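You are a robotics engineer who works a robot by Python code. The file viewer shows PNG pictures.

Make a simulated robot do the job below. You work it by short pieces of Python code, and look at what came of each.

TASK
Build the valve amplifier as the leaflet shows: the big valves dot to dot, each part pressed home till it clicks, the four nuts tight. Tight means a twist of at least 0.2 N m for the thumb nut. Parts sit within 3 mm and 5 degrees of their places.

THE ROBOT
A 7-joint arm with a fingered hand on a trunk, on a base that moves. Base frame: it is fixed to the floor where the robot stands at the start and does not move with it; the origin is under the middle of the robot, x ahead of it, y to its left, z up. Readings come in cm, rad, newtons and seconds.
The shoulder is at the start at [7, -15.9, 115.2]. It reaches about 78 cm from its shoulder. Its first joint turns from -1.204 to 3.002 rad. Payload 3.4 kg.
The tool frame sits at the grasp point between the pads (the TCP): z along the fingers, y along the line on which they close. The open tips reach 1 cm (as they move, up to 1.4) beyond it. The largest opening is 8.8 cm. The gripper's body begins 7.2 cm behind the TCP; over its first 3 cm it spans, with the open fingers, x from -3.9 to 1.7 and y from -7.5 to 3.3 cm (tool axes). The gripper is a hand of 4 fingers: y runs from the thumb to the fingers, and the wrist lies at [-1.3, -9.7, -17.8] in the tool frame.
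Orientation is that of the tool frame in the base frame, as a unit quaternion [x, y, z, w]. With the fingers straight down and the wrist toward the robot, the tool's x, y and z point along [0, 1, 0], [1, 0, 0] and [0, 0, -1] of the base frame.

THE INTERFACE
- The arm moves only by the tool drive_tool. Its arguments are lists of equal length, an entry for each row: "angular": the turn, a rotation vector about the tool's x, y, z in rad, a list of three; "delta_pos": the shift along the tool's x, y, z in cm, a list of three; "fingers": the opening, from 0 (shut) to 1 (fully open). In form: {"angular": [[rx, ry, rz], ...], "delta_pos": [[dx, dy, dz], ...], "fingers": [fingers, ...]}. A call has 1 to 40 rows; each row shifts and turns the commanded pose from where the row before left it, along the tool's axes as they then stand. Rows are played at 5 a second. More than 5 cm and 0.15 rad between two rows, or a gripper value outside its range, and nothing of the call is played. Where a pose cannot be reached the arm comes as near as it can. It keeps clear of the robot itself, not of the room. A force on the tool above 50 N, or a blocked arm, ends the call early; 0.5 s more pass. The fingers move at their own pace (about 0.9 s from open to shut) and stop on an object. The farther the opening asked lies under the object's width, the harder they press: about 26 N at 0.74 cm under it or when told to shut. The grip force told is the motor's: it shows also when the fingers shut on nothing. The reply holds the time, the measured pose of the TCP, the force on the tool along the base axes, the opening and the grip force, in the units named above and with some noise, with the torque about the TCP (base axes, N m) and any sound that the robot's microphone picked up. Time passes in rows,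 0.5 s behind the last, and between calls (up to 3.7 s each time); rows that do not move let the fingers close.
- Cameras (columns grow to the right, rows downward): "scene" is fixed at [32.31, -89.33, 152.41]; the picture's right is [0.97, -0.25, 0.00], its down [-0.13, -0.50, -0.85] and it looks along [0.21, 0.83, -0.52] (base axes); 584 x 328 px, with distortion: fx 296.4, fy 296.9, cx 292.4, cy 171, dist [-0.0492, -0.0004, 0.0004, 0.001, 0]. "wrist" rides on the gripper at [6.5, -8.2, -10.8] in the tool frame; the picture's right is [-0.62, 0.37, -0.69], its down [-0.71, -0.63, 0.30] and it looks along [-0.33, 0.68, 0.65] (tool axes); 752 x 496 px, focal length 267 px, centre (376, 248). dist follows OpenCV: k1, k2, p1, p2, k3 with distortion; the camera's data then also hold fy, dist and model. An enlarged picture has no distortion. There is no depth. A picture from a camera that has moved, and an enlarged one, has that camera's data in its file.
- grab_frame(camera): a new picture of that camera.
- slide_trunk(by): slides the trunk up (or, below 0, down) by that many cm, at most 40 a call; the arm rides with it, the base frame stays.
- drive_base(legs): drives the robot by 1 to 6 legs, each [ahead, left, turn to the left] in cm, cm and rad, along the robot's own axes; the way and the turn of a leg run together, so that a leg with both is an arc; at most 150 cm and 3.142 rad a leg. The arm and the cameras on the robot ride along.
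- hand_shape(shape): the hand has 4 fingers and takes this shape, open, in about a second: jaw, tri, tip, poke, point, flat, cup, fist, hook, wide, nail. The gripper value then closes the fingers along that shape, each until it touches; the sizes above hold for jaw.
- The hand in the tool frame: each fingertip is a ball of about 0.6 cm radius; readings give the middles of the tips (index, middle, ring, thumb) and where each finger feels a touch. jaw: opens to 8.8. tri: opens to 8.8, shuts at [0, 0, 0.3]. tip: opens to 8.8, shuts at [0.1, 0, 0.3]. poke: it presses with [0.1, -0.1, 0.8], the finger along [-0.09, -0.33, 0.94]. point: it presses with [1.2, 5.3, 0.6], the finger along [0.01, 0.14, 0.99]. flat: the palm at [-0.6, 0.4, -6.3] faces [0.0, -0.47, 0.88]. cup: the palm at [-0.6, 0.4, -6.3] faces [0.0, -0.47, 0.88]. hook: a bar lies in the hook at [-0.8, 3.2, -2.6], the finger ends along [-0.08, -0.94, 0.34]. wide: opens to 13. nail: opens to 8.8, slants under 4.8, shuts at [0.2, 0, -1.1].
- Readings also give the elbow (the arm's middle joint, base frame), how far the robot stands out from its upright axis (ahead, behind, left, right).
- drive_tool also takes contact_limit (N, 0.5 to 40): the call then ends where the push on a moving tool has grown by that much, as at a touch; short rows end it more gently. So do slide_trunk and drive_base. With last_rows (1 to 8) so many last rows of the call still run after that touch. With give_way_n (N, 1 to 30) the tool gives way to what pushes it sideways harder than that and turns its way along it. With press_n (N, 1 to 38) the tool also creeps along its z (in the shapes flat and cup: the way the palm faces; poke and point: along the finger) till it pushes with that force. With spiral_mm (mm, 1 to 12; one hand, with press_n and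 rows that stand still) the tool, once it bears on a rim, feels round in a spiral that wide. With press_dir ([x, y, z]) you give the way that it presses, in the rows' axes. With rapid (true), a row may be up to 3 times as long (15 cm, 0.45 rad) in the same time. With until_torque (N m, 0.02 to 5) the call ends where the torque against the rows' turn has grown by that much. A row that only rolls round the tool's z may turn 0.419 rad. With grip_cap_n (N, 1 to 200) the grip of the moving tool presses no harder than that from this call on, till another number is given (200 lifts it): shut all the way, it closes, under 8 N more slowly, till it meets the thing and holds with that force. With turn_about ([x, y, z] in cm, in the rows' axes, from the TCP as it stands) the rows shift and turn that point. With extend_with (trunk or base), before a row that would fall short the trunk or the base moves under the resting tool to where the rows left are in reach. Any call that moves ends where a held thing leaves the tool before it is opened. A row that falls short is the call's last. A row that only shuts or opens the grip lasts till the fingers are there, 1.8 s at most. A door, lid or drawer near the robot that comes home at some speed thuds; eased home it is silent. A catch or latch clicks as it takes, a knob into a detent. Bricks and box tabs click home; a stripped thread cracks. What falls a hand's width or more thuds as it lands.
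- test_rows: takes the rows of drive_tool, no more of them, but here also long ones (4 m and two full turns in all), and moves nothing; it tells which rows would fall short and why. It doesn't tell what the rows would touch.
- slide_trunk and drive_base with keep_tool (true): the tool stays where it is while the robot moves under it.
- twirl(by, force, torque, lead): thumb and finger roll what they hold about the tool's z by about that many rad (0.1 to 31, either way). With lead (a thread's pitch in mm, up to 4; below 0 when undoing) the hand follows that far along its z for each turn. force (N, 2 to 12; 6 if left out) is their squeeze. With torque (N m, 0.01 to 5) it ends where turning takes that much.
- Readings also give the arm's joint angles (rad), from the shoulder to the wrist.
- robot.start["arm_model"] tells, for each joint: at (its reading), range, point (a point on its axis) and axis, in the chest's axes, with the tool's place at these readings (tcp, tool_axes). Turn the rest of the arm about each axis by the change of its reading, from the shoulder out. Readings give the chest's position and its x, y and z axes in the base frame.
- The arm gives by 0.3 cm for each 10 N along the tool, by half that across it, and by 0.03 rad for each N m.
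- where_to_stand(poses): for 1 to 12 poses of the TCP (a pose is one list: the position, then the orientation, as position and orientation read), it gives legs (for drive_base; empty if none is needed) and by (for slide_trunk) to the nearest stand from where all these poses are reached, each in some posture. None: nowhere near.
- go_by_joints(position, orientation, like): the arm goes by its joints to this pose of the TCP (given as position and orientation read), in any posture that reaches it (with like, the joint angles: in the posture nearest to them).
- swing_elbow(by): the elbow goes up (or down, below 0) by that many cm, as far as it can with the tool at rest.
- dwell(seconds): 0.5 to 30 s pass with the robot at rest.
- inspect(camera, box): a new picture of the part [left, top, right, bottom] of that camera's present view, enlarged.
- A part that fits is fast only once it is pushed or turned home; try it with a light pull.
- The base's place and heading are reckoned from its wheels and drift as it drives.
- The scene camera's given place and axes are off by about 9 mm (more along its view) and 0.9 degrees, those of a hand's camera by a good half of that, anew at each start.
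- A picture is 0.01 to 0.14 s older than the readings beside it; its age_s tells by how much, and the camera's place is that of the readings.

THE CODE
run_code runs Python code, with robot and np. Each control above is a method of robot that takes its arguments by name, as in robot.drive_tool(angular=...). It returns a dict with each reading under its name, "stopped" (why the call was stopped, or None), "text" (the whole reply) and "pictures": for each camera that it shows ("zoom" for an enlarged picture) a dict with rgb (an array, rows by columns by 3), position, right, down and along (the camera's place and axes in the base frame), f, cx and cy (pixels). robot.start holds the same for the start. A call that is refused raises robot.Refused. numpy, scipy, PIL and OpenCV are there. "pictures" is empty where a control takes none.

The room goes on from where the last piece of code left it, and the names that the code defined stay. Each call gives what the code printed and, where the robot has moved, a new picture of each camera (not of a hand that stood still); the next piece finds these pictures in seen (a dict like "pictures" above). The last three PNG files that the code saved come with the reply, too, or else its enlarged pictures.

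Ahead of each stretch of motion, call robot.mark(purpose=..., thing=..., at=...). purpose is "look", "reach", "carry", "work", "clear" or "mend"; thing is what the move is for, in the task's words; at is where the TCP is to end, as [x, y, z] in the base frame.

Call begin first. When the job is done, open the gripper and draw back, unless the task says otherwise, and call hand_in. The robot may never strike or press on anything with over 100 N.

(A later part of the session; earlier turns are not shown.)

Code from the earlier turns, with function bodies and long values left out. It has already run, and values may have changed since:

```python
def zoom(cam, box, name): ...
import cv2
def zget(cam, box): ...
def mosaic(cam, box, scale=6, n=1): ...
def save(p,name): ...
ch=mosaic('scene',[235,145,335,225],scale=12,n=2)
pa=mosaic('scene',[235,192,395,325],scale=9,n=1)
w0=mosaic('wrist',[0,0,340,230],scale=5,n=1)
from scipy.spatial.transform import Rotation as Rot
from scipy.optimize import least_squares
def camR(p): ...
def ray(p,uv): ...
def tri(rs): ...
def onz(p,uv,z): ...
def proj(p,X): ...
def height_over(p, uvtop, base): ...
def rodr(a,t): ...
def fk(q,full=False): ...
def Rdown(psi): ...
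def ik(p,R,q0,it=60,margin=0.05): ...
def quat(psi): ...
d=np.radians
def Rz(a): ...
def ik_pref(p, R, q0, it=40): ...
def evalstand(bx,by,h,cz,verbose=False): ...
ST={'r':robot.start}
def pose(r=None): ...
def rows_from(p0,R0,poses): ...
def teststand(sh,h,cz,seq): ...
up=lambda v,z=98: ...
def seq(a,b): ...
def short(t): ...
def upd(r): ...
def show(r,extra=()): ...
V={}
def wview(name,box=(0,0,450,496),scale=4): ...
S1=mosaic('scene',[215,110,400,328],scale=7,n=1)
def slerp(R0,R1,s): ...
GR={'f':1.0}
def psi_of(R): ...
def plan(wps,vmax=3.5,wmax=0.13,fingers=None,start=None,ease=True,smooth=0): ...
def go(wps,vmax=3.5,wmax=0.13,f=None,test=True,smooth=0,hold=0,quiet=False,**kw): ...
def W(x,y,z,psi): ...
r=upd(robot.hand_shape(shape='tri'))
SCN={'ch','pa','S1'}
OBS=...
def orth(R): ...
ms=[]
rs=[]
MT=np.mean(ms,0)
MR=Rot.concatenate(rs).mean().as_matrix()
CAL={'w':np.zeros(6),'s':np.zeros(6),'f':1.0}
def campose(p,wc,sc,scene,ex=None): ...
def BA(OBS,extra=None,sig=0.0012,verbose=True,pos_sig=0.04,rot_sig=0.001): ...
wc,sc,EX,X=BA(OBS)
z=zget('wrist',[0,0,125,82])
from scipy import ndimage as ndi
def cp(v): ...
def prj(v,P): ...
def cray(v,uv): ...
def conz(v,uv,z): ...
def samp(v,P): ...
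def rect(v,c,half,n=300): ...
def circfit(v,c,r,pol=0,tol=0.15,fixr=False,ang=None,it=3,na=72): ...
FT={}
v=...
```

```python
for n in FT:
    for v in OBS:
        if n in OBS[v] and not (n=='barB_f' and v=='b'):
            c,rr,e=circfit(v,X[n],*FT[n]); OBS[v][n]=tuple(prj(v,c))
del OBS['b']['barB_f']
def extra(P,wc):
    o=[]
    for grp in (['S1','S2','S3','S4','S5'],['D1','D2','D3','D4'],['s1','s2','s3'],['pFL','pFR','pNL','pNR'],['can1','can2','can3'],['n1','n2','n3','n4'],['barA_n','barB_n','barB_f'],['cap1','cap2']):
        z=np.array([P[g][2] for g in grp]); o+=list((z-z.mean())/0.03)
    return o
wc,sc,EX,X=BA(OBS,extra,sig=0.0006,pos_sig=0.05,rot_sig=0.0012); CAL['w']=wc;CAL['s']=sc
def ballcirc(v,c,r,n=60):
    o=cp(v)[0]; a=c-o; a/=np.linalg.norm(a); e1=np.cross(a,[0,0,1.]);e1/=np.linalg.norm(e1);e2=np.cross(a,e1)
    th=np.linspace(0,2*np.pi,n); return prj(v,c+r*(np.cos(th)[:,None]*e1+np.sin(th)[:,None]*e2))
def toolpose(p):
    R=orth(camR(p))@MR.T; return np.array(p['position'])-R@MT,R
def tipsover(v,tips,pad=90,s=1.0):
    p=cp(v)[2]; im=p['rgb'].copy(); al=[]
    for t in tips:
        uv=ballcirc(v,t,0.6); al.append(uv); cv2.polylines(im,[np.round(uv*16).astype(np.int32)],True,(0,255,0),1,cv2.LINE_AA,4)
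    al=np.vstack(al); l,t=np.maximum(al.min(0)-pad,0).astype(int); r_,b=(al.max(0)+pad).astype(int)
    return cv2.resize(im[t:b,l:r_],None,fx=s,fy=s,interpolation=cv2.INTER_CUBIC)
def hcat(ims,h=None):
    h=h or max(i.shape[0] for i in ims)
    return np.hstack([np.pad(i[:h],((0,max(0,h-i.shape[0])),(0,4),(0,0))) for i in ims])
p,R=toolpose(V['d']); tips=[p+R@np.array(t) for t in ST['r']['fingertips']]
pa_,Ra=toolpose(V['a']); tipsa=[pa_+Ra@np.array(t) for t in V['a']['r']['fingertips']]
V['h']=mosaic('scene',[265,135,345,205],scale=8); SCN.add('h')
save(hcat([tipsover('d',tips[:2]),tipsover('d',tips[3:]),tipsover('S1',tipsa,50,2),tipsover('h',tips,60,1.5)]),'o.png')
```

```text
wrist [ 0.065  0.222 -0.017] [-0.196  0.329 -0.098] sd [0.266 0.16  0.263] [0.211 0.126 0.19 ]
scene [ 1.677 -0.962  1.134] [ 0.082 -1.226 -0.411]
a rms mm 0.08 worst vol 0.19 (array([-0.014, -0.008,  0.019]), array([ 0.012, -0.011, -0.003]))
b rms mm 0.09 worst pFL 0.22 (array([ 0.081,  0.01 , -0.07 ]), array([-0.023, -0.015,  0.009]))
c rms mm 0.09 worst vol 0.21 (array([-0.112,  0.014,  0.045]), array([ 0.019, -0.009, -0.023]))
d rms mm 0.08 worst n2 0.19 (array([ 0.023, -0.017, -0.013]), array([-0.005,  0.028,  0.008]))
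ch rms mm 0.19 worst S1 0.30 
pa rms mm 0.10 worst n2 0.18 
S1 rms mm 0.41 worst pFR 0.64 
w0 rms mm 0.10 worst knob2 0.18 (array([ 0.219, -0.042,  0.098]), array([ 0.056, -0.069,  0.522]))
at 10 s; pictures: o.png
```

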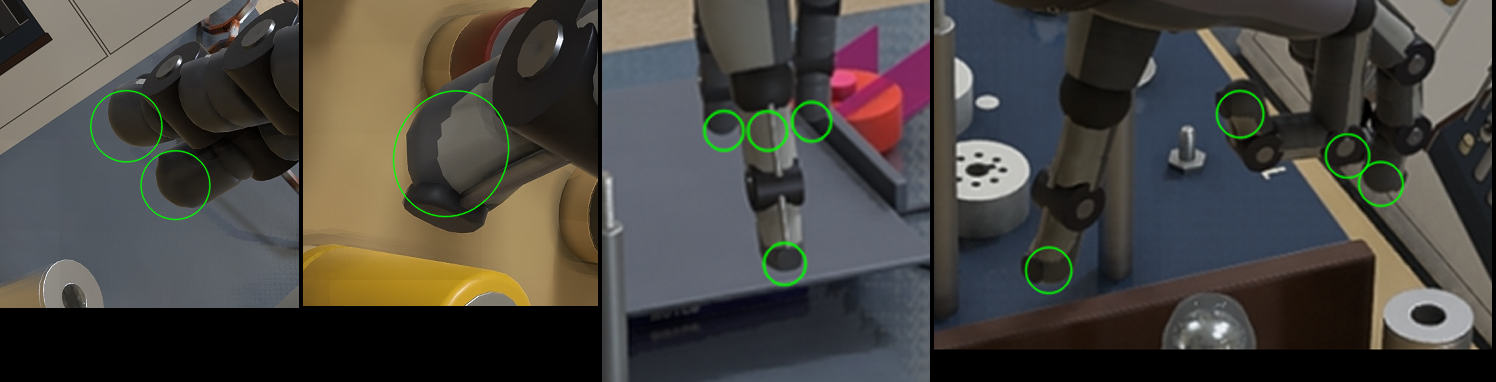

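```python
def side(v,c,z0,z1,half=2.6,ppc=36,grid=True):
    o=cp(v)[0]; a=np.array([c[0]-o[0],c[1]-o[1],0.]);a/=np.linalg.norm(a); e=np.array([a[1],-a[0],0])
    us=np.arange(-half,half+1e-6,1/ppc); zs=np.arange(z1,z0,-1/ppc)
    P=np.array([c[0],c[1],0])+us[None,:,None]*e+zs[:,None,None]*np.array([0,0,1.])
    im=samp(v,P); im=(255*(im/255)**0.75).astype(np.uint8).copy()
    if grid:
        for z in range(int(np.ceil(z0)),int(z1)+1):
            y=int(round((z1-z)*ppc)); cv2.line(im,(0,y),(10,y),(0,255,0),1); cv2.line(im,(im.shape[1]//2-3,y),(im.shape[1]//2+3,y),(0,255,0),1); cv2.putText(im,str(z),(10,y+4),0,0.35,(0,255,0),1)
        for u in range(-int(half),int(half)+1):
            x=int(round((u+half)*ppc)); cv2.line(im,(x,0),(x,8),(0,255,0),1); cv2.line(im,(x,im.shape[0]-8),(x,im.shape[0]),(0,255,0),1)
    return im
for n in ('cap1','cap2','can1','can2','can3','n1','n2','n3','n4','knob1','knob2','rdot','v1dot','v2dot','v3dot','v4dot','C2','S1','S3','S5','D1','D4','pFL','pFR','pNL','pNR','barA_n','barB_n','barB_f'): print(n,X[n])
# base rings of the big valves
G={'v1':('d',(831,858),'c',(1058,1303)),'v2':('d',(1024,1075),'c',(1150,1547)),'v3':('d',(1194,1265),'c',(1245,1800))}
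for n,(a,ua,b,ub) in G.items():
    print(n,tri([cray(a,ua),cray(b,ub)]))
zb=74.7
guess={'v1':(668,255),'v2':(743,363),'v3':(825,483),'r':(915,618),'v4':(1018,772),'t1':(500,302),'t2':(553,394),'t3':(611,494)}
AXY={k:conz('pa',uv,zb)[:2] for k,uv in guess.items()}; print(AXY)
save(hcat([side('pa',X['cap1'],73,87),side('pa',AXY['r'],73,87),side('pa',AXY['v4'],73,87),side('pa',AXY['t3'],73,87),side('pa',X['can1'],73,87),side('pa',X['knob1'],73,87),side('pa',X['n1'],73,87)]),'o.png')
```

```text
cap1 [ 55.983 -24.346  84.043]
cap2 [ 57.154 -31.767  84.04 ]
can1 [ 45.611 -26.464  81.395]
can2 [ 73.562 -17.477  81.394]
can3 [68.535  0.461 81.394]
n1 [ 42.944 -11.318  75.992]
n2 [56.211 -3.442 75.984]
n3 [68.544 -7.411 75.987]
n4 [ 73.587 -22.387  75.984]
knob1 [ 58.829 -36.562  76.503]
knob2 [ 73.095 -32.275  76.47 ]
rdot [ 63.279 -24.899  77.354]
v1dot [59.056 -2.076 77.26 ]
v2dot [60.046 -8.169 77.225]
v3dot [ 61.622 -14.914  77.117]
v4dot [ 63.87  -31.793  77.309]
C2 [47.181 15.898 82.094]
S1 [52.908 34.9   82.469]
S3 [54.248 22.807 82.461]
S5 [55.583 10.707 82.458]
D1 [55.344 35.172 80.892]
D4 [57.352 17.025 80.886]
pFL [49.378 39.553 93.957]
pFR [55.539 40.245 93.962]
pNL [53.174  5.423 93.961]
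pNR [59.355  6.133 93.969]
barA_n [ 42.124 -34.993  75.361]
barB_n [ 52.598 -35.155  75.361]
barB_f [47.236 -1.107 75.363]
v1 (array([60.413, -1.271, 78.166]), [np.float64(0.014726541290861166), np.float64(0.014726541290855951)])
v2 (array([61.756, -8.629, 77.923]), [np.float64(0.029734294826596803), np.float64(0.029734294826585194)])
v3 (array([ 62.796, -15.918,  78.325]), [np.float64(0.0763621690977165), np.float64(0.07636216909772582)])
{'v1': array([60.5  , -1.145]), 'v2': array([61.701, -8.515]), 'v3': array([ 62.85 , -15.871]), 'r': array([ 63.924, -23.253]), 'v4': array([ 65.023, -30.728]), 't1': array([52.597, -2.408]), 't2': array([53.5  , -8.442]), 't3': array([ 54.413, -14.453])}
at 10 s; pictures: o.png
```

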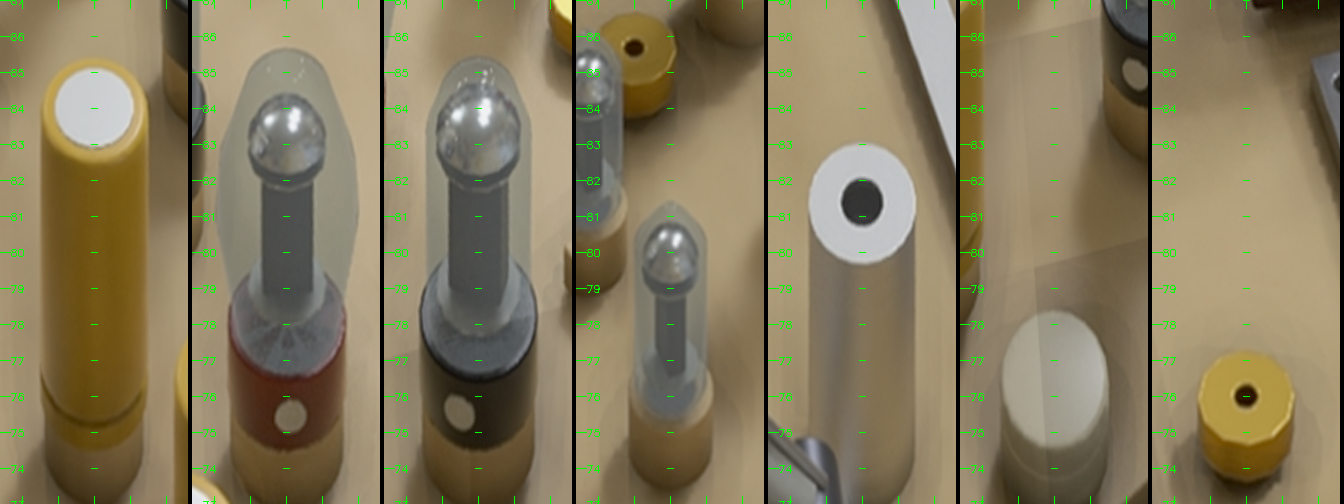

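```python
def wv(name,box=(150,130,450,430),scale=4):
    p=mosaic('wrist',list(box),scale=scale); p['r']={k:v for k,v in ST['r'].items() if k!='pictures'}; V[name]=p; EX.pop(name,None); return p
def small(im,w=700):
    im=im['rgb'] if isinstance(im,dict) else im
    return cv2.resize(im,None,fx=w/im.shape[1],fy=w/im.shape[1],interpolation=cv2.INTER_AREA)
CH0=X['S3'].copy(); u=X['S1']-X['S5']; CYAW=np.arctan2(-u[0],u[1]); print(np.degrees(CYAW))
def tochas(p): return Rz(-CYAW)@(np.array(p)-CH0)
def fromchas(q): return CH0+Rz(CYAW)@np.array(q)
c=tochas(X['C2']); c[1]*=-1; print(fromchas(c), circfit('a',fromchas(c),0.82,0,ang=(-20,170)),circfit('a',X['C2'],1.75,0),circfit('a',fromchas(c),1.75,0,ang=(-20,170)))
X['C1']=fromchas(c)
print('transformer',tri([cray('a',(434,817)),cray('b',(717,806))]),tri([cray('b',(529,1514)),cray('c',(555,952))]))
c=X['cap1']
r=go([W(c[0],c[1],88,0)],f=0.66); print(r['fingertips'])
v=wview('e',(0,0,450,496),scale=4); p,R=toolpose(v); print('settled',p,psi_of(R),p-pose()[0])
for n in ('cap1','cap2','can1','can2','n4'):
    try: print(n,circfit('e',X[n],*FT[n]),X[n])
    except Exception as e: print(n,e)
save(small(v,900),'o.png')
```

```text
6.310228703221582
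[45.843 28.006 82.094] (array([45.846, 27.985, 82.094]), np.float64(0.8200038539169497), 0.003193523827428435) (array([47.146, 15.963, 82.094]), np.float64(1.6483614414089696), 0.02427148794059253) (array([45.843, 27.992, 82.094]), np.float64(1.5777719012706328), 0.00780141637264542)
transformer (array([47.922, 18.96 , 87.657]), [np.float64(0.003184029152393956), np.float64(0.0031840291524078733)]) (array([49.299,  6.448, 87.634]), [np.float64(0.018325157651433464), np.float64(0.01832515765143714)])
t 12.4 p [ 56.06 -24.46  88.44] psi 0.00 tilt [ 0.    -0.162] F [0.1, -0.4, 0.3] T [0.0, -0.01, 0.05] w 5.9 g 0.0 stop None
    joints allow a turn about the tool's z of [2.094, -1.571]
    err [ 0.077 -0.114  0.44 ] [-0.162 -0.     0.   ]
[[0.69, 3.53, 0.42], [-0.69, 3.52, 0.29], [-2.06, -0.55, -4.55], [-0.03, -3.56, 0.35]]
settled [ 56.142 -24.492  88.463] 0.0696110850231699 [ 0.082 -0.032  0.023]
cap1 (array([ 56.199, -24.294,  84.043]), np.float64(1.099566188084131), 0.006669304713263546) [ 55.983 -24.346  84.043]
cap2 (array([ 57.038, -31.812,  84.04 ]), np.float64(1.1711358230603603), 0.026119534785020382) [ 57.154 -31.767  84.04 ]
numpy/_core/fromnumeric.py:3860: RuntimeWarning: Mean of empty slice.
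  return _methods._mean(a, axis=axis, dtype=dtype,
numpy/_core/_methods.py:144: RuntimeWarning: invalid value encountered in scalar divide
  ret = ret.dtype.type(ret / rcount)
can1 (array([-891.324, -329.736,   81.395]), np.float64(985.3606609904671), nan) [ 45.611 -26.464  81.395]
can2 (array([ 73.656, -17.386,  81.394]), np.float64(0.4775656280910736), 0.0216788736029965) [ 73.562 -17.477  81.394]
n4 (array([ 73.815, -22.308,  75.984]), np.float64(0.33326048506166384), 0.004828661404642998) [ 73.587 -22.387  75.984]
at 12 s; pictures: scene, wrist, o.png
```

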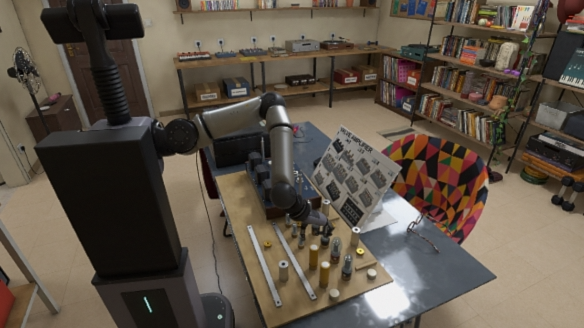

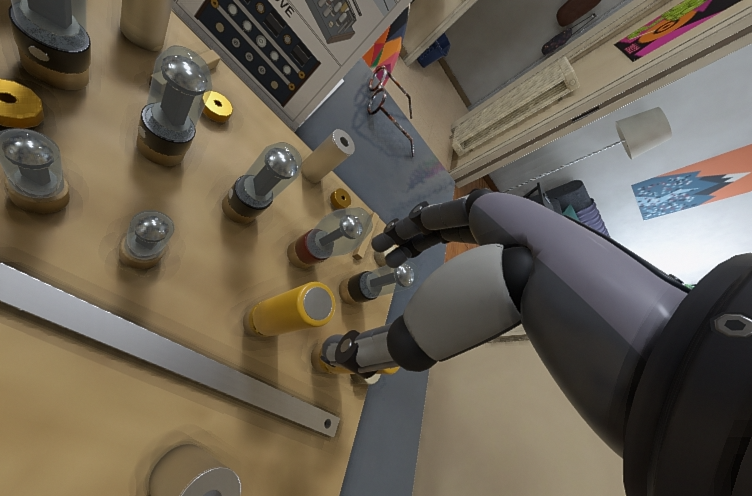

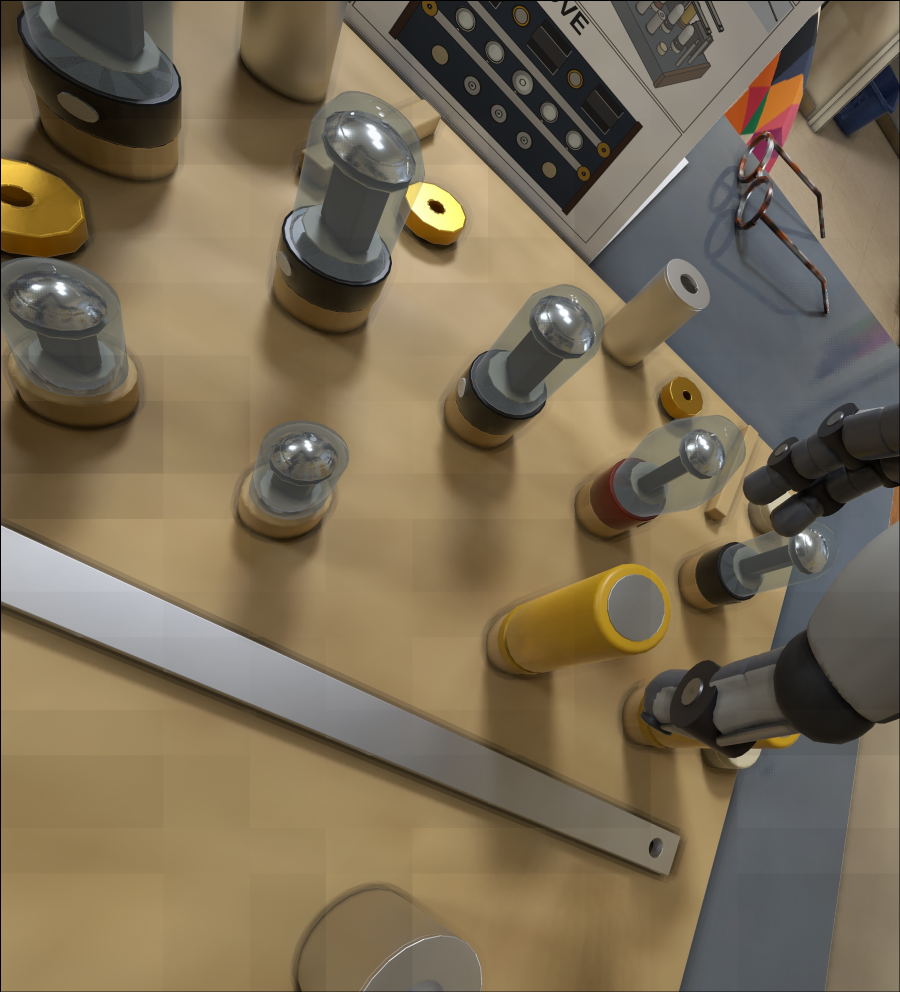

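```python
print(ST['r']['chest position'],ST['r']['joint angles'])
OBS['e']={n:tuple(prj('e',circfit('e',X[n],*FT[n])[0])) for n in ('cap1','n4','n3','barB_n')}
r=go([W(56.18,-24.29,82.5,0)],vmax=2.0,hold=1); print(r['chest position'])
v=wv('f'); print('settled',toolpose(v)[0])
print(circfit('f',X['cap1']+[0.2,0.05,0],1.1,0))
save(small(v,700),'o.png')
```

```text
[4.34, -7.44, 115.07] [2.587, 1.21, -2.044, 1.979, 2.15, -1.213, -2.075]
t 13.7 p [ 56.11 -24.26  82.57] psi 0.08 tilt [ 0.    -0.162] F [0.4, 0.2, -0.3] T [0.0, 0.0, -0.04] w 5.9 g 0.0 stop None
    joints allow a turn about the tool's z of [2.094, -1.745]
    err [-0.07  0.03  0.07] [-0.162 -0.     0.081]
[4.35, -7.44, 115.07]
settled [ 56.055 -24.31   82.41 ]
(array([ 56.03 , -24.301,  84.043]), np.float64(1.097992355868564), 0.007670111605810437)
at 14 s; pictures: scene, wrist, o.png
```

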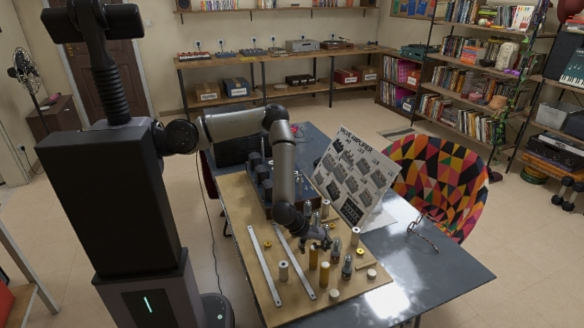

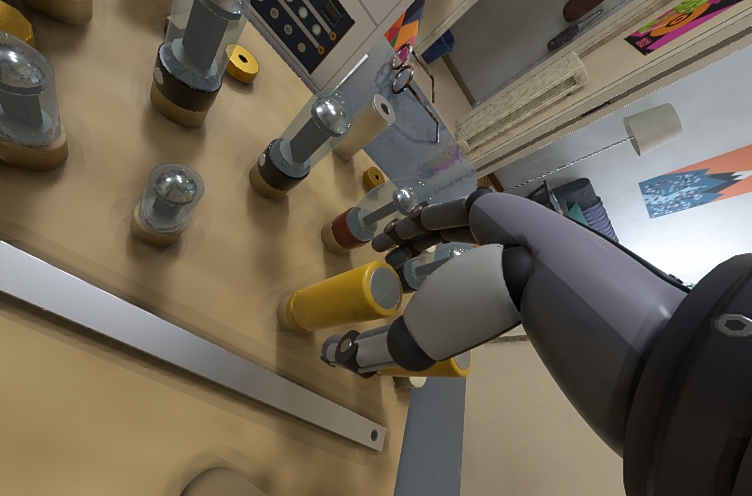

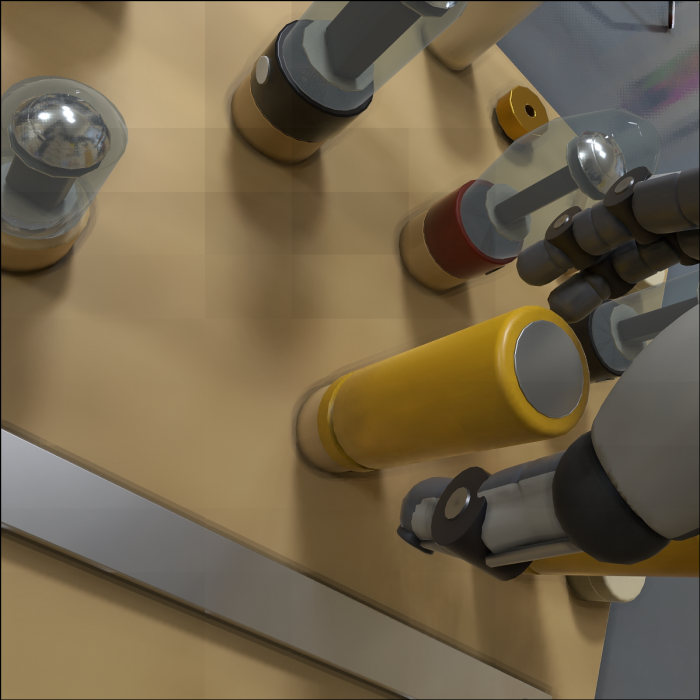

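```python
def grip(f,cap=None,rows=1,quiet=False,**kw):
    if cap: kw['grip_cap_n']=cap
    r=upd(robot.drive_tool(angular=[[0,0,0]]*rows,delta_pos=[[0,0,0]]*rows,fingers=[float(f)]*rows,**kw)); GR['f']=f
    if not quiet: show(r,['fingertips'])
    return r
def rel(dp,n=1,f=None,dpsi=0,hold=0,quiet=False,**kw):
    # shift given in base axes, dpsi in degrees about base z
    p,R=pose(); dl=R.T@np.array(dp,float)/n; w=R.T@np.array([0,0,d(dpsi)])/n
    f=GR['f'] if f is None else f
    r=upd(robot.drive_tool(angular=[[float(x) for x in w]]*n+[[0,0,0]]*hold,delta_pos=[[float(x) for x in dl]]*n+[[0,0,0]]*hold,fingers=[float(f)]*(n+hold),**kw)); GR['f']=f
    if not quiet: show(r)
    return r
r=grip(0,cap=20)
robot.mark(purpose='carry',thing='first capacitor',at=[45.85,28.0,88.5])
r=rel([0,0,3.5],n=4); print(r['fingertips'])
v=wv('g'); save(small(v,800),'o.png')
```

```text
t 15.7 p [ 55.99 -24.33  82.41] psi 0.00 tilt [ 0.    -0.162] F [0.4, 0.3, 0.2] T [0.01, 0.03, 0.01] w 2.27 g 20.1 stop None
    mean force [0.03, -0.01, 0.08]
    touch [[0.65, 1.32, 0.36], [-0.6, 1.23, 0.31], None, [0.02, -1.59, 0.1]]
    joints allow a turn about the tool's z of [2.094, -1.745]
    fingertips [[0.72, 1.63, 0.34], [-0.61, 1.5, 0.28], [-2.14, -0.65, -4.8], [0.02, -1.91, 0.25]]
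t 17.0 p [ 56.   -24.21  85.75] psi 0.00 tilt [ 0.    -0.162] F [0.4, -0.1, -0.9] T [-0.03, -0.01, -0.01] w 2.04 g 20.1 stop None
    touch [[0.55, 1.26, 0.31], [-0.74, 1.35, 0.35], None, [0.0, -1.6, 0.25]]
    joints allow a turn about the tool's z of [2.094, -1.745]
[[0.72, 1.63, 0.34], [-0.78, 1.59, 0.27], [-2.15, -0.43, -5.34], [0.02, -1.91, 0.25]]
at 17 s; pictures: scene, wrist, o.png
```

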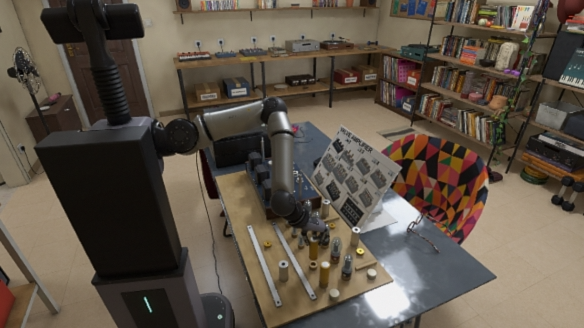

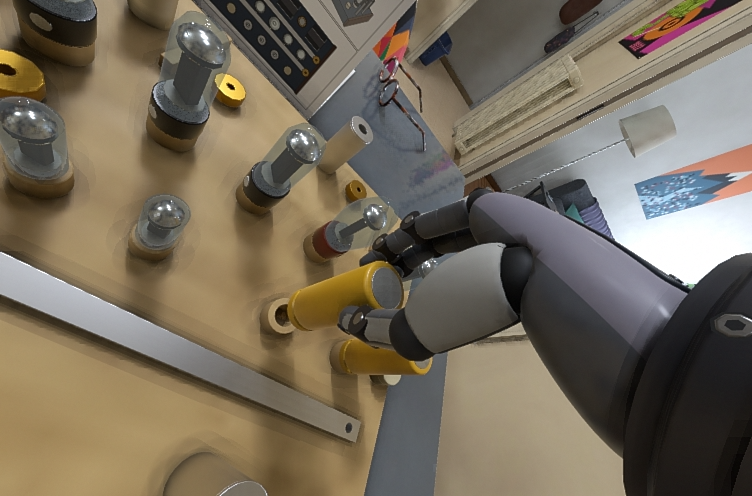

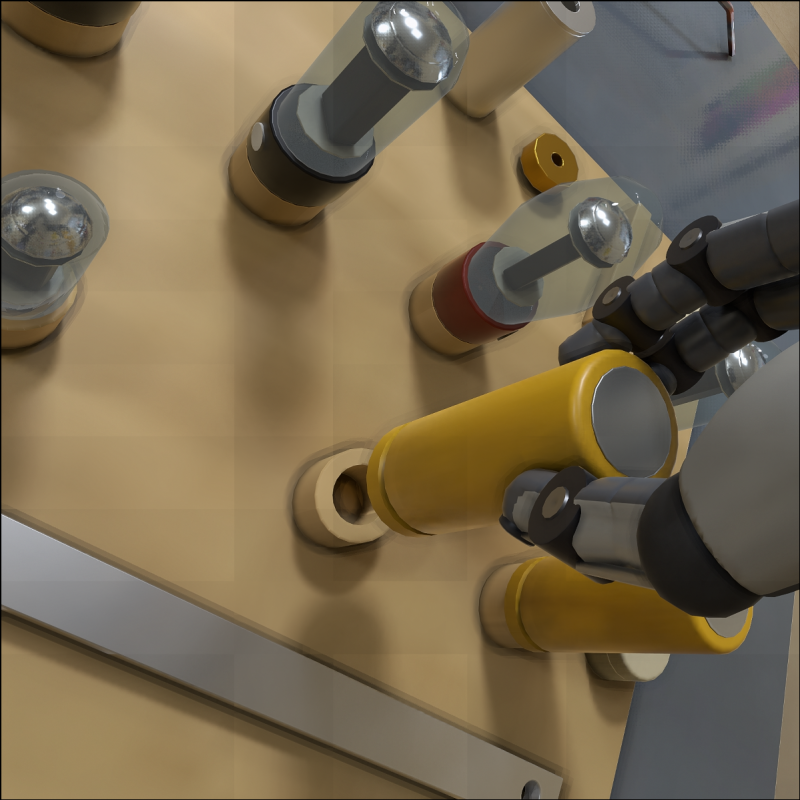

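```python
def axR(t): return Rot.from_rotvec([t[0],t[1],0]).as_matrix()
def rev_pts(v,c,t,elems,par):
    """3D edge points and tangents of a body of revolution (origin c, tilt t)"""
    o=cp(v)[0]; R=axR(t); ol=R.T@(o-c); az=np.arctan2(ol[1],ol[0]); Dh=np.hypot(ol[0],ol[1])
    P=[];T=[];K=[]
    g=lambda x: par[x] if isinstance(x,str) else x
    for k,e in enumerate(elems):
        if e[0]=='circ':
            z,r=g(e[1]),g(e[2]); a0,a1=e[3]; th=az+np.radians(np.linspace(a0,a1,e[4] if len(e)>4 else 30))
            P.append(np.stack([r*np.cos(th),r*np.sin(th),z+0*th],-1));T.append(np.stack([-np.sin(th),np.cos(th),0*th],-1));K+=[k]*len(th)
        else:
            z0,z1,r=g(e[1]),g(e[2]),g(e[3]); zs=np.linspace(z0,z1,e[4] if len(e)>4 else 20)
            for sg in (1,-1):
                th=az+sg*np.arccos(min(0.99,r/Dh))
                P.append(np.stack([r*np.cos(th)+0*zs,r*np.sin(th)+0*zs,zs],-1));T.append(np.tile([0,0,1.],(len(zs),1)));K+=[k]*len(zs)
    return np.vstack(P)@R.T+c,np.vstack(T)@R.T,np.array(K)
def edge_search(v,P,T,tol_cm):
    o,Rc,p=cp(v); uv=prj(v,P); tt=prj(v,P+0.01*T)-uv; tt/=np.linalg.norm(tt,axis=1)[:,None]; nn=np.stack([-tt[:,1],tt[:,0]],-1)
    ppc=p['f']/((P-o)@Rc[:,2]); tol=max(3.0,tol_cm*np.median(ppc)); n=int(np.ceil(tol*2)); s=np.arange(-n,n+1)*0.5
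    I=0
    for sh in (-1.5,0,1.5):
        q=(uv[:,None,:]+nn[:,None,:]*s[None,:,None]+tt[:,None,:]*sh).astype(np.float32)
        I=I+np.sqrt(cv2.remap(p['rgb'],q[...,0],q[...,1],cv2.INTER_LINEAR).astype(float)+6)
    g=np.linalg.norm(ndi.gaussian_filter1d(I,2.0,axis=1,order=1),axis=2)
    gw=g*np.exp(-0.5*(s/tol)**2)[None]; gw[:,0]=gw[:,-1]=0
    j=gw.argmax(1);ar=np.arange(len(j));j=np.clip(j,1,len(s)-2)
    den=g[ar,j-1]-2*g[ar,j]+g[ar,j+1]; off=np.clip(np.where(den<0,0.5*(g[ar,j-1]-g[ar,j+1])/np.minimum(den,-1e-9),0),-1,1)
    hh,ww=p['rgb'].shape[:2]
    ok=(uv[:,0]>tol+4)&(uv[:,0]<ww-tol-4)&(uv[:,1]>tol+4)&(uv[:,1]<hh-tol-4)&(g[ar,j]>0.04)
    return uv+nn*(s[j]+0.5*off)[:,None],nn,ppc,ok
def revfit(views,c,t,elems,par=None,free=(),tols=(0.3,0.2,0.12,0.07,0.05),csig=(1,1,1),tsig=0.1,shift=None):
    par=dict(par or {}); x=np.r_[c,t,[par[k] for k in free]]; x00=x.copy()
    el=lambda v: elems[v] if isinstance(elems,dict) else elems
    sh=lambda v: (shift or {}).get(v,0)
    for tol in tols:
        pp=lambda x:{**par,**dict(zip(free,x[5:]))}
        M={v:edge_search(v,*rev_pts(v,x[:3]+sh(v),x[3:5],el(v),pp(x))[:2],tol) for v in views}
        def f(x):
            o=[]
            for v in views:
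                e,nn,ppc,ok=M[v]; uv=prj(v,rev_pts(v,x[:3]+sh(v),x[3:5],el(v),pp(x))[0]); o.append((((uv-e)*nn).sum(1)/ppc)[ok])
            return np.concatenate(o+[(x[:3]-x00[:3])/np.array(csig)*0.03,(x[3:5]-x00[3:5])/tsig*0.03])
        def ff(x):
            r_=f(x); sc_=max(0.012,tol*0.2); a=r_[:-5]; return np.r_[np.sign(a)*sc_*np.sqrt(np.log1p((a/sc_)**2)),r_[-5:]]
        x=least_squares(ff,x).x
    e=np.abs(f(x)[:-5])
    return x[:3],x[3:5],pp(x),(round(float(np.median(e)),4),round(float(np.mean(e<0.025)),2))
def revdraw(v,c,t,elems,par=None,pad=40,w=420,more=()):
    P,T,K=rev_pts(v,c,t,elems,par or {}); uv=prj(v,P); im=(255*(cp(v)[2]['rgb']/255.)**0.75).astype(np.uint8)
    l,tp=np.maximum(uv.min(0)-pad,0).astype(int); r_,b=(uv.max(0)+pad).astype(int); im=im[tp:b,l:r_]; s=w/max(im.shape[:2])
    im=cv2.resize(im,None,fx=s,fy=s,interpolation=cv2.INTER_AREA if s<1 else cv2.INTER_CUBIC)
    for q in uv: cv2.circle(im,tuple(np.round(((q-[l,tp]+0.5)*s-0.5)*16).astype(int)),16,(0,255,0),-1,cv2.LINE_AA,4)
    for Q in more:
        for q in np.atleast_2d(prj(v,Q)): cv2.circle(im,tuple(np.round(((q-[l,tp]+0.5)*s-0.5)*16).astype(int)),20,(255,0,0),-1,cv2.LINE_AA,4)
    return im
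CAPE=[('circ',0,'rt',(0,350),36),('sil',-0.8,-6.6,'r',24),('circ','zb','r',(-75,75),24)]
CAPP={'rt':1.098,'r':1.5,'zb':-7.8}
for v_ in ('f','e','d','pa'):
    c,t,pr,q=revfit([v_],X['cap1'],[0,0],CAPE,CAPP,free=('rt','r','zb'),csig=(1,1,0.002),tsig=0.001); print(v_,c,np.degrees(t),pr,q)
    if v_=='f': im0=revdraw('f',c,t,CAPE,pr); CAPP=pr; cf=c
def intool(v,c,t):
    p,R=toolpose(V[v]); return R.T@(c-p),R.T@axR(t)[:,2]
print('before',intool('f',cf,[0,0]))
p,R=toolpose(V['g']); c,t,pr,q=revfit(['g'],p+R@intool('f',cf,[0,0])[0],[0,0],CAPE,CAPP); print(q,intool('g',c,t),np.degrees(t))
save(hcat([im0,revdraw('g',c,t,CAPE,CAPP)]),'o.png')
```

```text
f [ 56.033 -24.3    84.043] [-0.002  0.001] {'rt': np.float64(1.0984186141604069), 'r': np.float64(1.4892419975211002), 'zb': np.float64(-7.81064096532266)} (0.0022, 0.99)
e [ 56.2   -24.297  84.043] [-0.01   0.005] {'rt': np.float64(1.105020091941723), 'r': np.float64(1.4995273922936823), 'zb': np.float64(-7.873187114062883)} (0.0035, 0.96)
d [ 55.992 -24.348  84.043] [-0.005  0.007] {'rt': np.float64(1.101587767213692), 'r': np.float64(1.4992437712913407), 'zb': np.float64(-7.8336072550788)} (0.0041, 0.94)
pa [ 55.979 -24.338  84.043] [-0.004 -0.004] {'rt': np.float64(1.080615638911962), 'r': np.float64(1.459023752881678), 'zb': np.float64(-7.872427134136671)} (0.01, 0.83)
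before (array([ 0.004, -0.021, -1.632]), array([-0.004,  0.   , -1.   ]))
(0.0037, 0.92) (array([-0.035, -0.026, -1.714]), array([-0.005, -0.009, -1.   ])) [ 0.048 -0.518]
at 17 s; pictures: o.png
```

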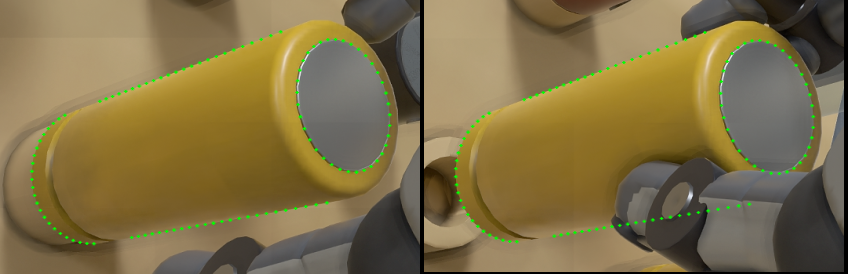

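```python
CAPP={'rt':1.105,'r':1.5,'zb':-7.87}
def inhand(v,elems,par,guess,tols=(0.3,0.2,0.12,0.07,0.05),**kw):
    p,R=toolpose(V[v]); a=R@guess[1]; t0=[-a[1],a[0]]
    c,t,pr,q=revfit([v],p+R@guess[0],t0,elems,par,tols=tols,**kw); ih=intool(v,c,t)
    print('inhand',ih[0],'tilt deg',np.degrees(ih[1][:2]),q); return ih,c,t
def align(a,b):
    ax=np.cross(a,b); s=np.linalg.norm(ax); return np.eye(3) if s<1e-9 else Rot.from_rotvec(ax/s*np.arctan2(s,a@b)).as_matrix()
def tool_for(ih,origin,psi):
    R=Rdown(d(psi)); R=align(R@ih[1],np.array([0,0,1.]))@R
    return np.array(origin,float)-R@ih[0],R
IH,c,t=inhand('g',CAPE,CAPP,intool('g',c,t))
X['C1']=np.array([45.845,27.99,82.094])
tgt=tool_for(IH,X['C1']+[0,0,7.95+3.0],8)
r=go([W(56,-21,94,0),W(56.5,-4,103,3),W(55,11,103,6),(tgt[0]+[0.3,-0.5,7],tgt[1]),tgt],vmax=4,smooth=1.0,hold=1); print(r['joint angles'],r['elbow'])
v=wv('h1',(100,130,450,450)); print('settled',toolpose(v)[0]-pose()[0])
IH,c,t=inhand('h1',CAPE,CAPP,IH)
save(small(v,800),'o.png')
```

```text
inhand [-0.075  0.024 -1.657] tilt deg [-0.28  -0.595] (0.0034, 0.94)
TEST: would fall short: row 18 (row 18: the arm would meet the robot's body; short by 1.2 cm and 0.0 rad; another posture of the arm reaches the last pose; with extend_with the robot looks for a place from which the rows are in reach)
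Traceback (most recent call last):
  File "code24", line 15, in <module>
    r=go([W(56,-21,94,0),W(56.5,-4,103,3),W(55,11,103,6),(tgt[0]+[0.3,-0.5,7],tgt[1]),tgt],vmax=4,smooth=1.0,hold=1); print(r['joint angles'],r['elbow'])
  File "code15", line 35, in go
    if not t.startswith('every'): print('TEST:',t.split('\n')[0]); raise RuntimeError('short')
                                                                   ^^^^^^^^^^^^^^^^^^^^^^^^^^^
RuntimeError: short
at 17 s; pictures: scene, wrist
```

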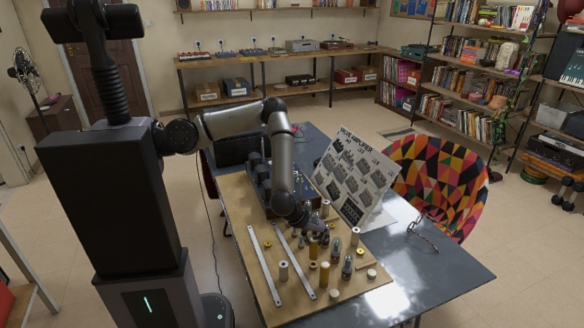

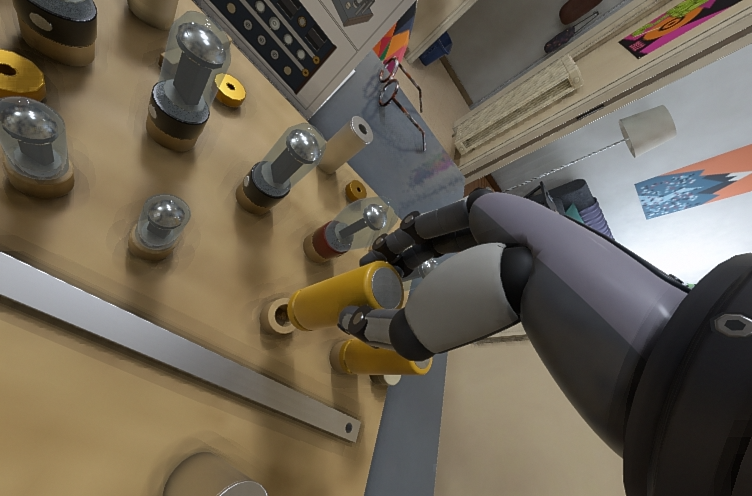

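```python
def tst(wps,vmax=4,wmax=0.13,smooth=1.0):
    poses=plan(wps,vmax,wmax,smooth=smooth); A,D=rows_from(*pose(),poses)
    if len(A)>40: return 'too long %d'%len(A)
    return short(robot.test_rows(angular=A,delta_pos=D,fingers=[GR['f']]*len(A))['text']),len(A)
for sock in ('C1','C2'):
  for psi in (-30,-10,8,25,40,60):
    tgt=tool_for(IH,X[sock]+[0,0,7.95+3.0],psi)
    print(sock,psi,tst([W(56,-21,94,0),W(57,-4,103,psi*0.4),W(56,11,103,psi*0.8),(tgt[0]+[1.0,0,6],tgt[1]),tgt,(tgt[0]-[0,0,3.2],tgt[1])]))
```

```text
C1 -30 (None, 20)
C1 -10 (None, 20)
C1 8 (('18', 'the arm would meet the robot', '2.1 cm and 0.0 rad'), 20)
C1 25 (None, 20)
C1 40 (None, 20)
C1 60 (None, 20)
C2 -30 (('16', 'the arm would meet the robot', '1.6 cm and 0.0 rad'), 17)
C2 -10 (('15', 'the arm would meet the robot', '1.2 cm and 0.0 rad'), 17)
C2 8 (None, 17)
C2 25 (('15', 'joint 4 at its end (1 is at ', '1.3 cm and 0.0 rad'), 17)
C2 40 (None, 17)
C2 60 (None, 17)
at 17 s; pictures: scene, wrist
```

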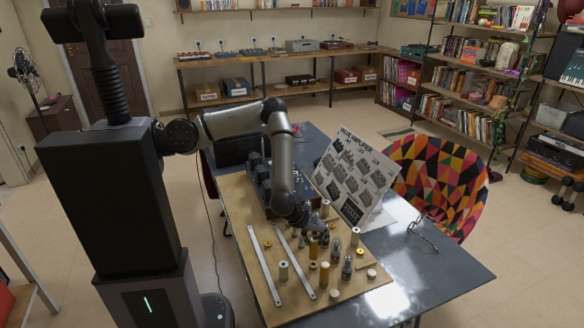

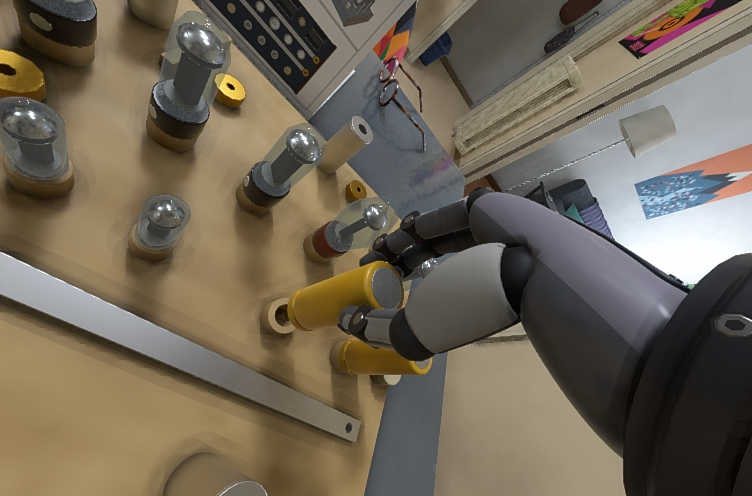

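```python
psi=40
tgt=tool_for(IH,X['C1']+[0,0,7.95+3.0],psi)
r=go([W(56,-21,94,0),W(57,-4,103,psi*0.4),W(56,11,103,psi*0.8),(tgt[0]+[0.5,0,6],tgt[1]),tgt],vmax=4,smooth=1.0,hold=1); print(r['joint angles'],r['elbow'])
v=wview('h1',(0,60,450,496)); print('settled',toolpose(v)[0]-pose()[0])
IH,c,t=inhand('h1',CAPE,CAPP,IH)
save(small(v,900),'o.png')
```

```text
t 22.0 p [45.78 28.16 91.15] psi 39.94 tilt [-0.236 -0.775] F [0.3, 0.4, -0.5] T [-0.01, 0.0, 0.01] w 2.02 g 20.0 stop None
    touch [[0.62, 1.23, 0.31], [-0.72, 1.26, 0.31], None, [-0.14, -1.51, 0.21]]
    joints allow a turn about the tool's z of [4.363, -3.84]
    err [ 0.01   0.145 -0.237] [-0.179 -0.041 -0.054]
[2.168, -0.25, -0.833, 2.243, 2.334, -0.593, -1.662] [17.71, 22.44, 128.96]
settled [-0.043  0.088  0.014]
inhand [-0.191  0.126 -1.595] tilt deg [-0.526  0.06 ] (0.0057, 0.93)
at 22 s; pictures: scene, wrist, o.png
```

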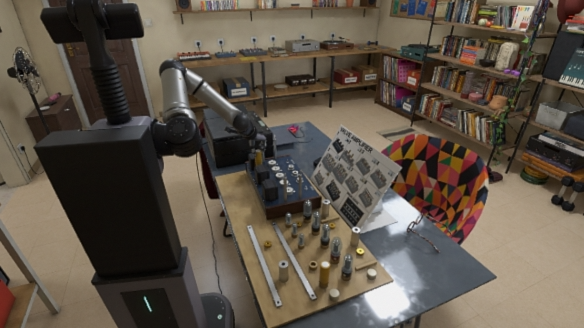

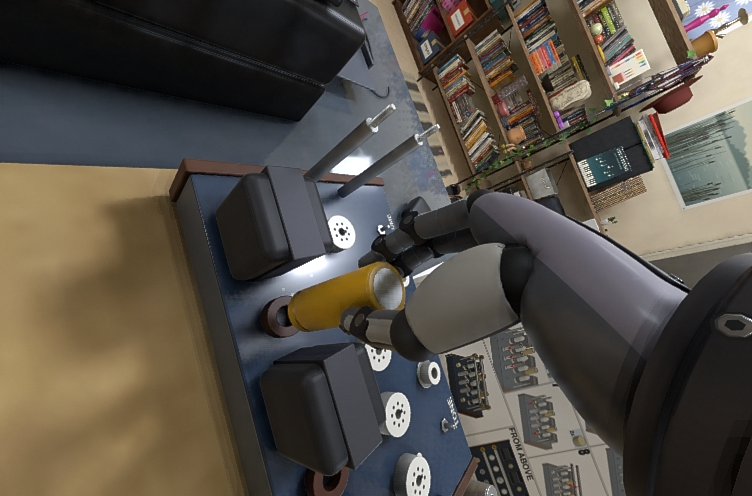

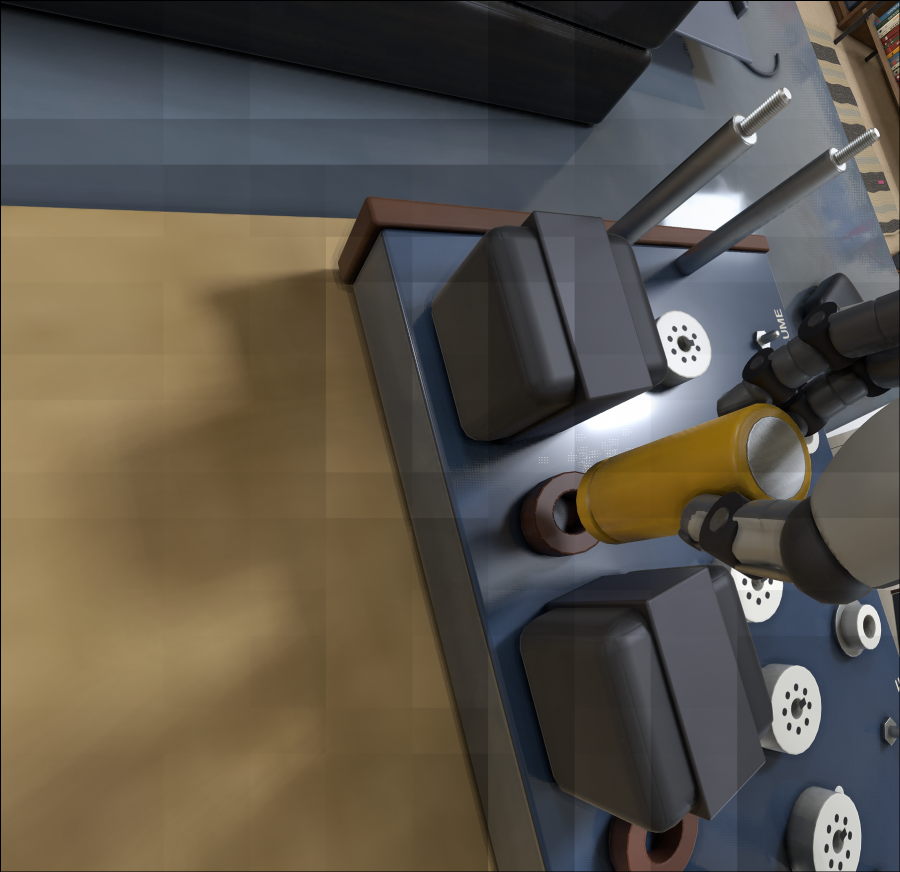

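```python
print(r['fingertips'])
for n in ('S1','S2','S3','S4','S5'): FT[n]=(1.79,-1)
for n in ('s1','s2','s3'): FT[n]=(0.62,1)
FT['C2']=FT['C1']=(0.82,0)
def localize(v,feats,tol=0.3,rot_sig=0.002,verbose=True):
    EX.pop(v,None); ob={}
    for n in feats:
        ang=None
        if isinstance(n,tuple): n,ang=n
        c,rr,e=circfit(v,X[n],*FT[n],tol=tol,ang=ang,fixr=ang is not None,it=4)
        if e<0.02 and abs(rr-FT[n][0])<0.06: ob[n]=prj(v,c)
        if verbose: print('  ',n,(c-X[n])[:2],'r %.3f e %.3f'%(rr,e))
    def f(x):
        EX[v]=x; o=cp(v)[0]
        return np.concatenate([(prj(v,X[n])-uv)/V[v]['f']*np.linalg.norm(X[n]-o)/0.015 for n,uv in ob.items()]+[x[:3]/0.15,x[3:]/rot_sig])
    s=least_squares(f,np.zeros(6),loss='soft_l1',f_scale=2); EX[v]=s.x
    print('loc',v,s.x[:3],np.degrees(s.x[3:]),'res mm',np.abs(s.fun[:-6]).max()*0.15,len(ob)); OBS[v]={n:tuple(uv) for n,uv in ob.items()}
def toolmap(v):
    p,R=toolpose(V[v]); e=EX.get(v)
    if e is None: return p,R
    o=campose(V[v],CAL['w'],CAL['s'],False)[0]; Q=Rot.from_rotvec(e[3:]).as_matrix()
    return o+e[:3]+Q@(p-o),Q@R
def intool(v,c,t):
    p,R=toolmap(v); return R.T@(c-p),R.T@axR(t)[:,2]
def inhand(v,elems,par,guess,tols=(0.3,0.2,0.12,0.07,0.05),**kw):
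    p,R=toolmap(v); a=R@guess[1]; t0=[-a[1],a[0]]
    c,t,pr,q=revfit([v],p+R@guess[0],t0,elems,par,tols=tols,**kw); ih=intool(v,c,t)
    print('inhand',ih[0],'tilt deg',np.degrees(ih[1][:2]),q,'world tilt',np.degrees(axR(t)[:2,2])); return ih,c,t
localize('h1',['S1','S4','S5','s3',('C1',(100,260))])
IH,c,t=inhand('h1',CAPE,CAPP,IH)
plug=c-axR(t)[:,2]*8.8; print('plug',plug,plug-X['C1'])
th=np.linspace(0,6.28,40); ring=lambda c,r: np.array(c)+r*np.stack([np.cos(th),np.sin(th),0*th],-1)
im=revdraw('h1',c,t,CAPE,CAPP,pad=130,w=700,more=[ring(X['C1'],0.82),ring(X['C1'],1.6)])
V['sc']=mosaic('scene',[235,140,300,185],scale=12); SCN.add('sc')
save(hcat([im,revdraw('sc',c,t,CAPE,CAPP,pad=80,w=450)]),'o.png')
```

```text
[[0.77, 1.42, 0.27], [-0.78, 1.59, 0.27], [-2.15, -0.4, -5.49], [-0.13, -1.89, 0.17]]
   S1 [-0.158  0.113] r 1.782 e 0.005
   S4 [-0.144  0.146] r 1.785 e 0.006
   S5 [-0.135  0.155] r 1.784 e 0.005
   s3 [-0.17   0.148] r 0.619 e 0.005
   C1 [-0.187  0.181] r 0.820 e 0.011
loc h1 [ 0.134 -0.189  0.042] [0.092 0.018 0.032] res mm 0.4515349679570564 5
inhand [-0.191  0.127 -1.595] tilt deg [-0.527  0.063] (0.0058, 0.93) world tilt [0.818 0.265]
plug [45.973 27.994 83.999] [0.128 0.004 1.905]
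at 22 s; pictures: o.png
```

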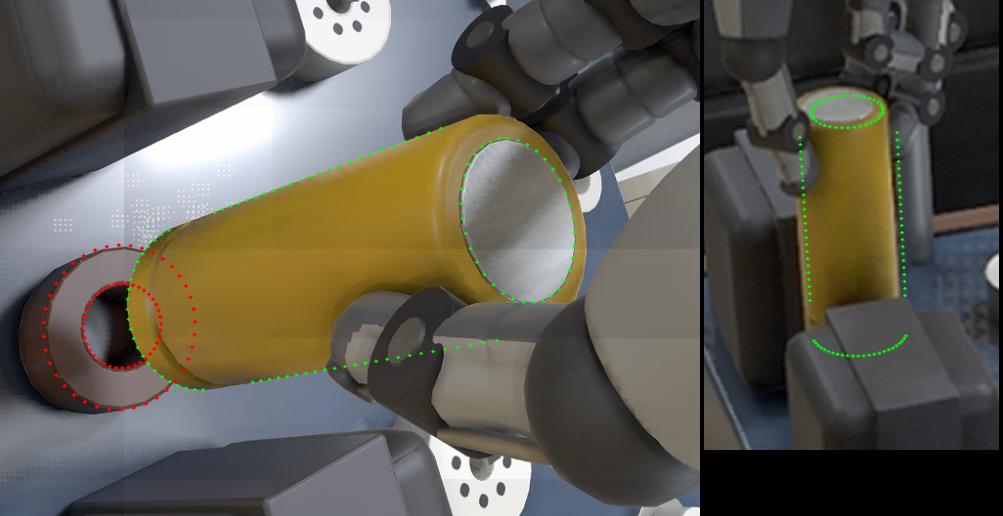

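```python
def sview(name,P,scale=10,half=(30,22),n=2):
    # scene zoom round a point
    p0=robot.start['pictures']['scene']; o,R=campose(p0,CAL['w'],CAL['s'],True); c=R.T@(np.array(P)-o); x,y=c[0]/c[2],c[1]/c[2]; k=1-0.0492*(x*x+y*y)
    u,v=x*k*296.4+292.4,y*k*296.9+171
    l=min(max(u-48,0),584-97.5);t=min(max(v-27,0),328-55)
    V[name]=mosaic('scene',[l,t,l+97,t+54],scale=scale,n=n); SCN.add(name); return V[name]
def both(wname,sname,E,Es,par,ih,free=()):
    p,R=toolmap(wname); a=R@ih[1]; t0=[-a[1],a[0]]
    c,t,pr,q=revfit([wname,sname],p+R@ih[0],t0,{wname:E,sname:Es},par,free=free,tols=(0.35,0.2,0.12,0.07,0.05)); ih=intool(wname,c,t)
    print('inhand',ih[0],'tilt deg',np.degrees(ih[1][:2]),q,'world tilt',np.degrees(axR(t)[:2,2]),{k:round(float(pr[k]),3) for k in free}); return ih,c,t,pr
sview('sc',c-[0,0,3])
CAPS=[('circ',0,'rts',(0,350),36),('sil',-0.8,-6.0,'rs',24)]
CAPP.update(rts=1.08,rs=1.47)
IH,c,t,pr=both('h1','sc',CAPE,CAPS,CAPP,(np.array([-0.05,-0.05,-1.75]),IH[1]),free=('r','rt','rs','rts'))
plug=c-axR(t)[:,2]*8.8; print('plug',plug,plug-X['C1'])
for n in ('S1','S2','s1'): print(n,circfit('sc',X[n],*FT[n])[0]-X[n])
save(hcat([revdraw('h1',c,t,CAPE,pr,pad=60,w=500),revdraw('sc',c,t,CAPS,pr,pad=60,w=400)]),'o.png')
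```

```text
inhand [-0.015 -0.117 -1.86 ] tilt deg [ 0.05  -0.784] (0.0065, 0.82) world tilt [-0.201  0.163] {'r': 1.473, 'rt': 1.057, 'rs': 1.531, 'rts': 1.198}
plug [45.832 27.991 84.265] [-0.013  0.001  2.171]
S1 [0.004 0.054 0.   ]
S2 [0.003 0.021 0.   ]
s1 [0.032 0.05  0.   ]
at 22 s; pictures: o.png
```

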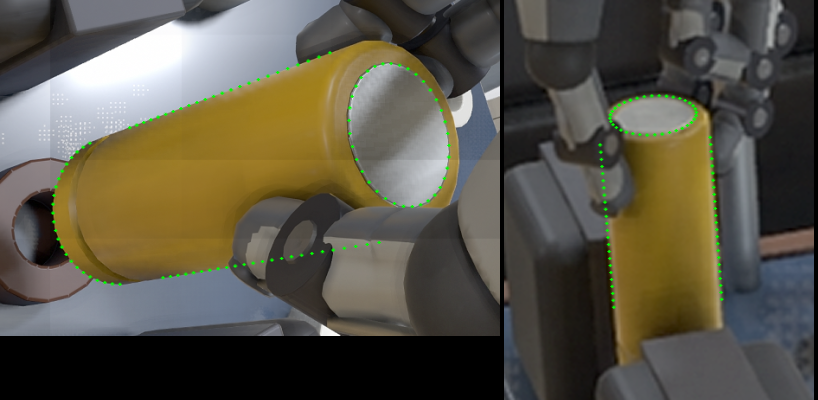

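```python
robot.mark(purpose='work',thing='press the first capacitor home',at=[45.8,28.15,88.1])
z0=pose()[0][2]
r=rel([-0.02,0,-3.4],n=8,contact_limit=5); print(r['text'].split('\n')[0:2], 'down',z0-pose()[0][2])
```

```text
t 24.2 p [45.85 28.13 88.67] psi 39.94 tilt [-0.339 -0.727] F [0.0, 0.2, -0.9] T [0.01, 0.01, 0.05] w 1.99 g 19.7 stop stopped in row 8: the force on the tool changed by as much as was asked; the commanded pose now lies on the row's line, as far along as the tool got
    touch [[0.48, 1.3, 0.34], [-0.82, 1.34, 0.45], None, [-0.02, -1.53, 0.16]]
    joints allow a turn about the tool's z of [4.538, -2.269]
    stopped in row 8 the force on the tool changed by as much as was asked; the commanded pose now lies on the row's line, as far along as the tool got
['clock: 24.2', 'position: [45.85, 28.13, 88.67]'] down 2.480000000000004
at 24 s; pictures: scene, wrist
```

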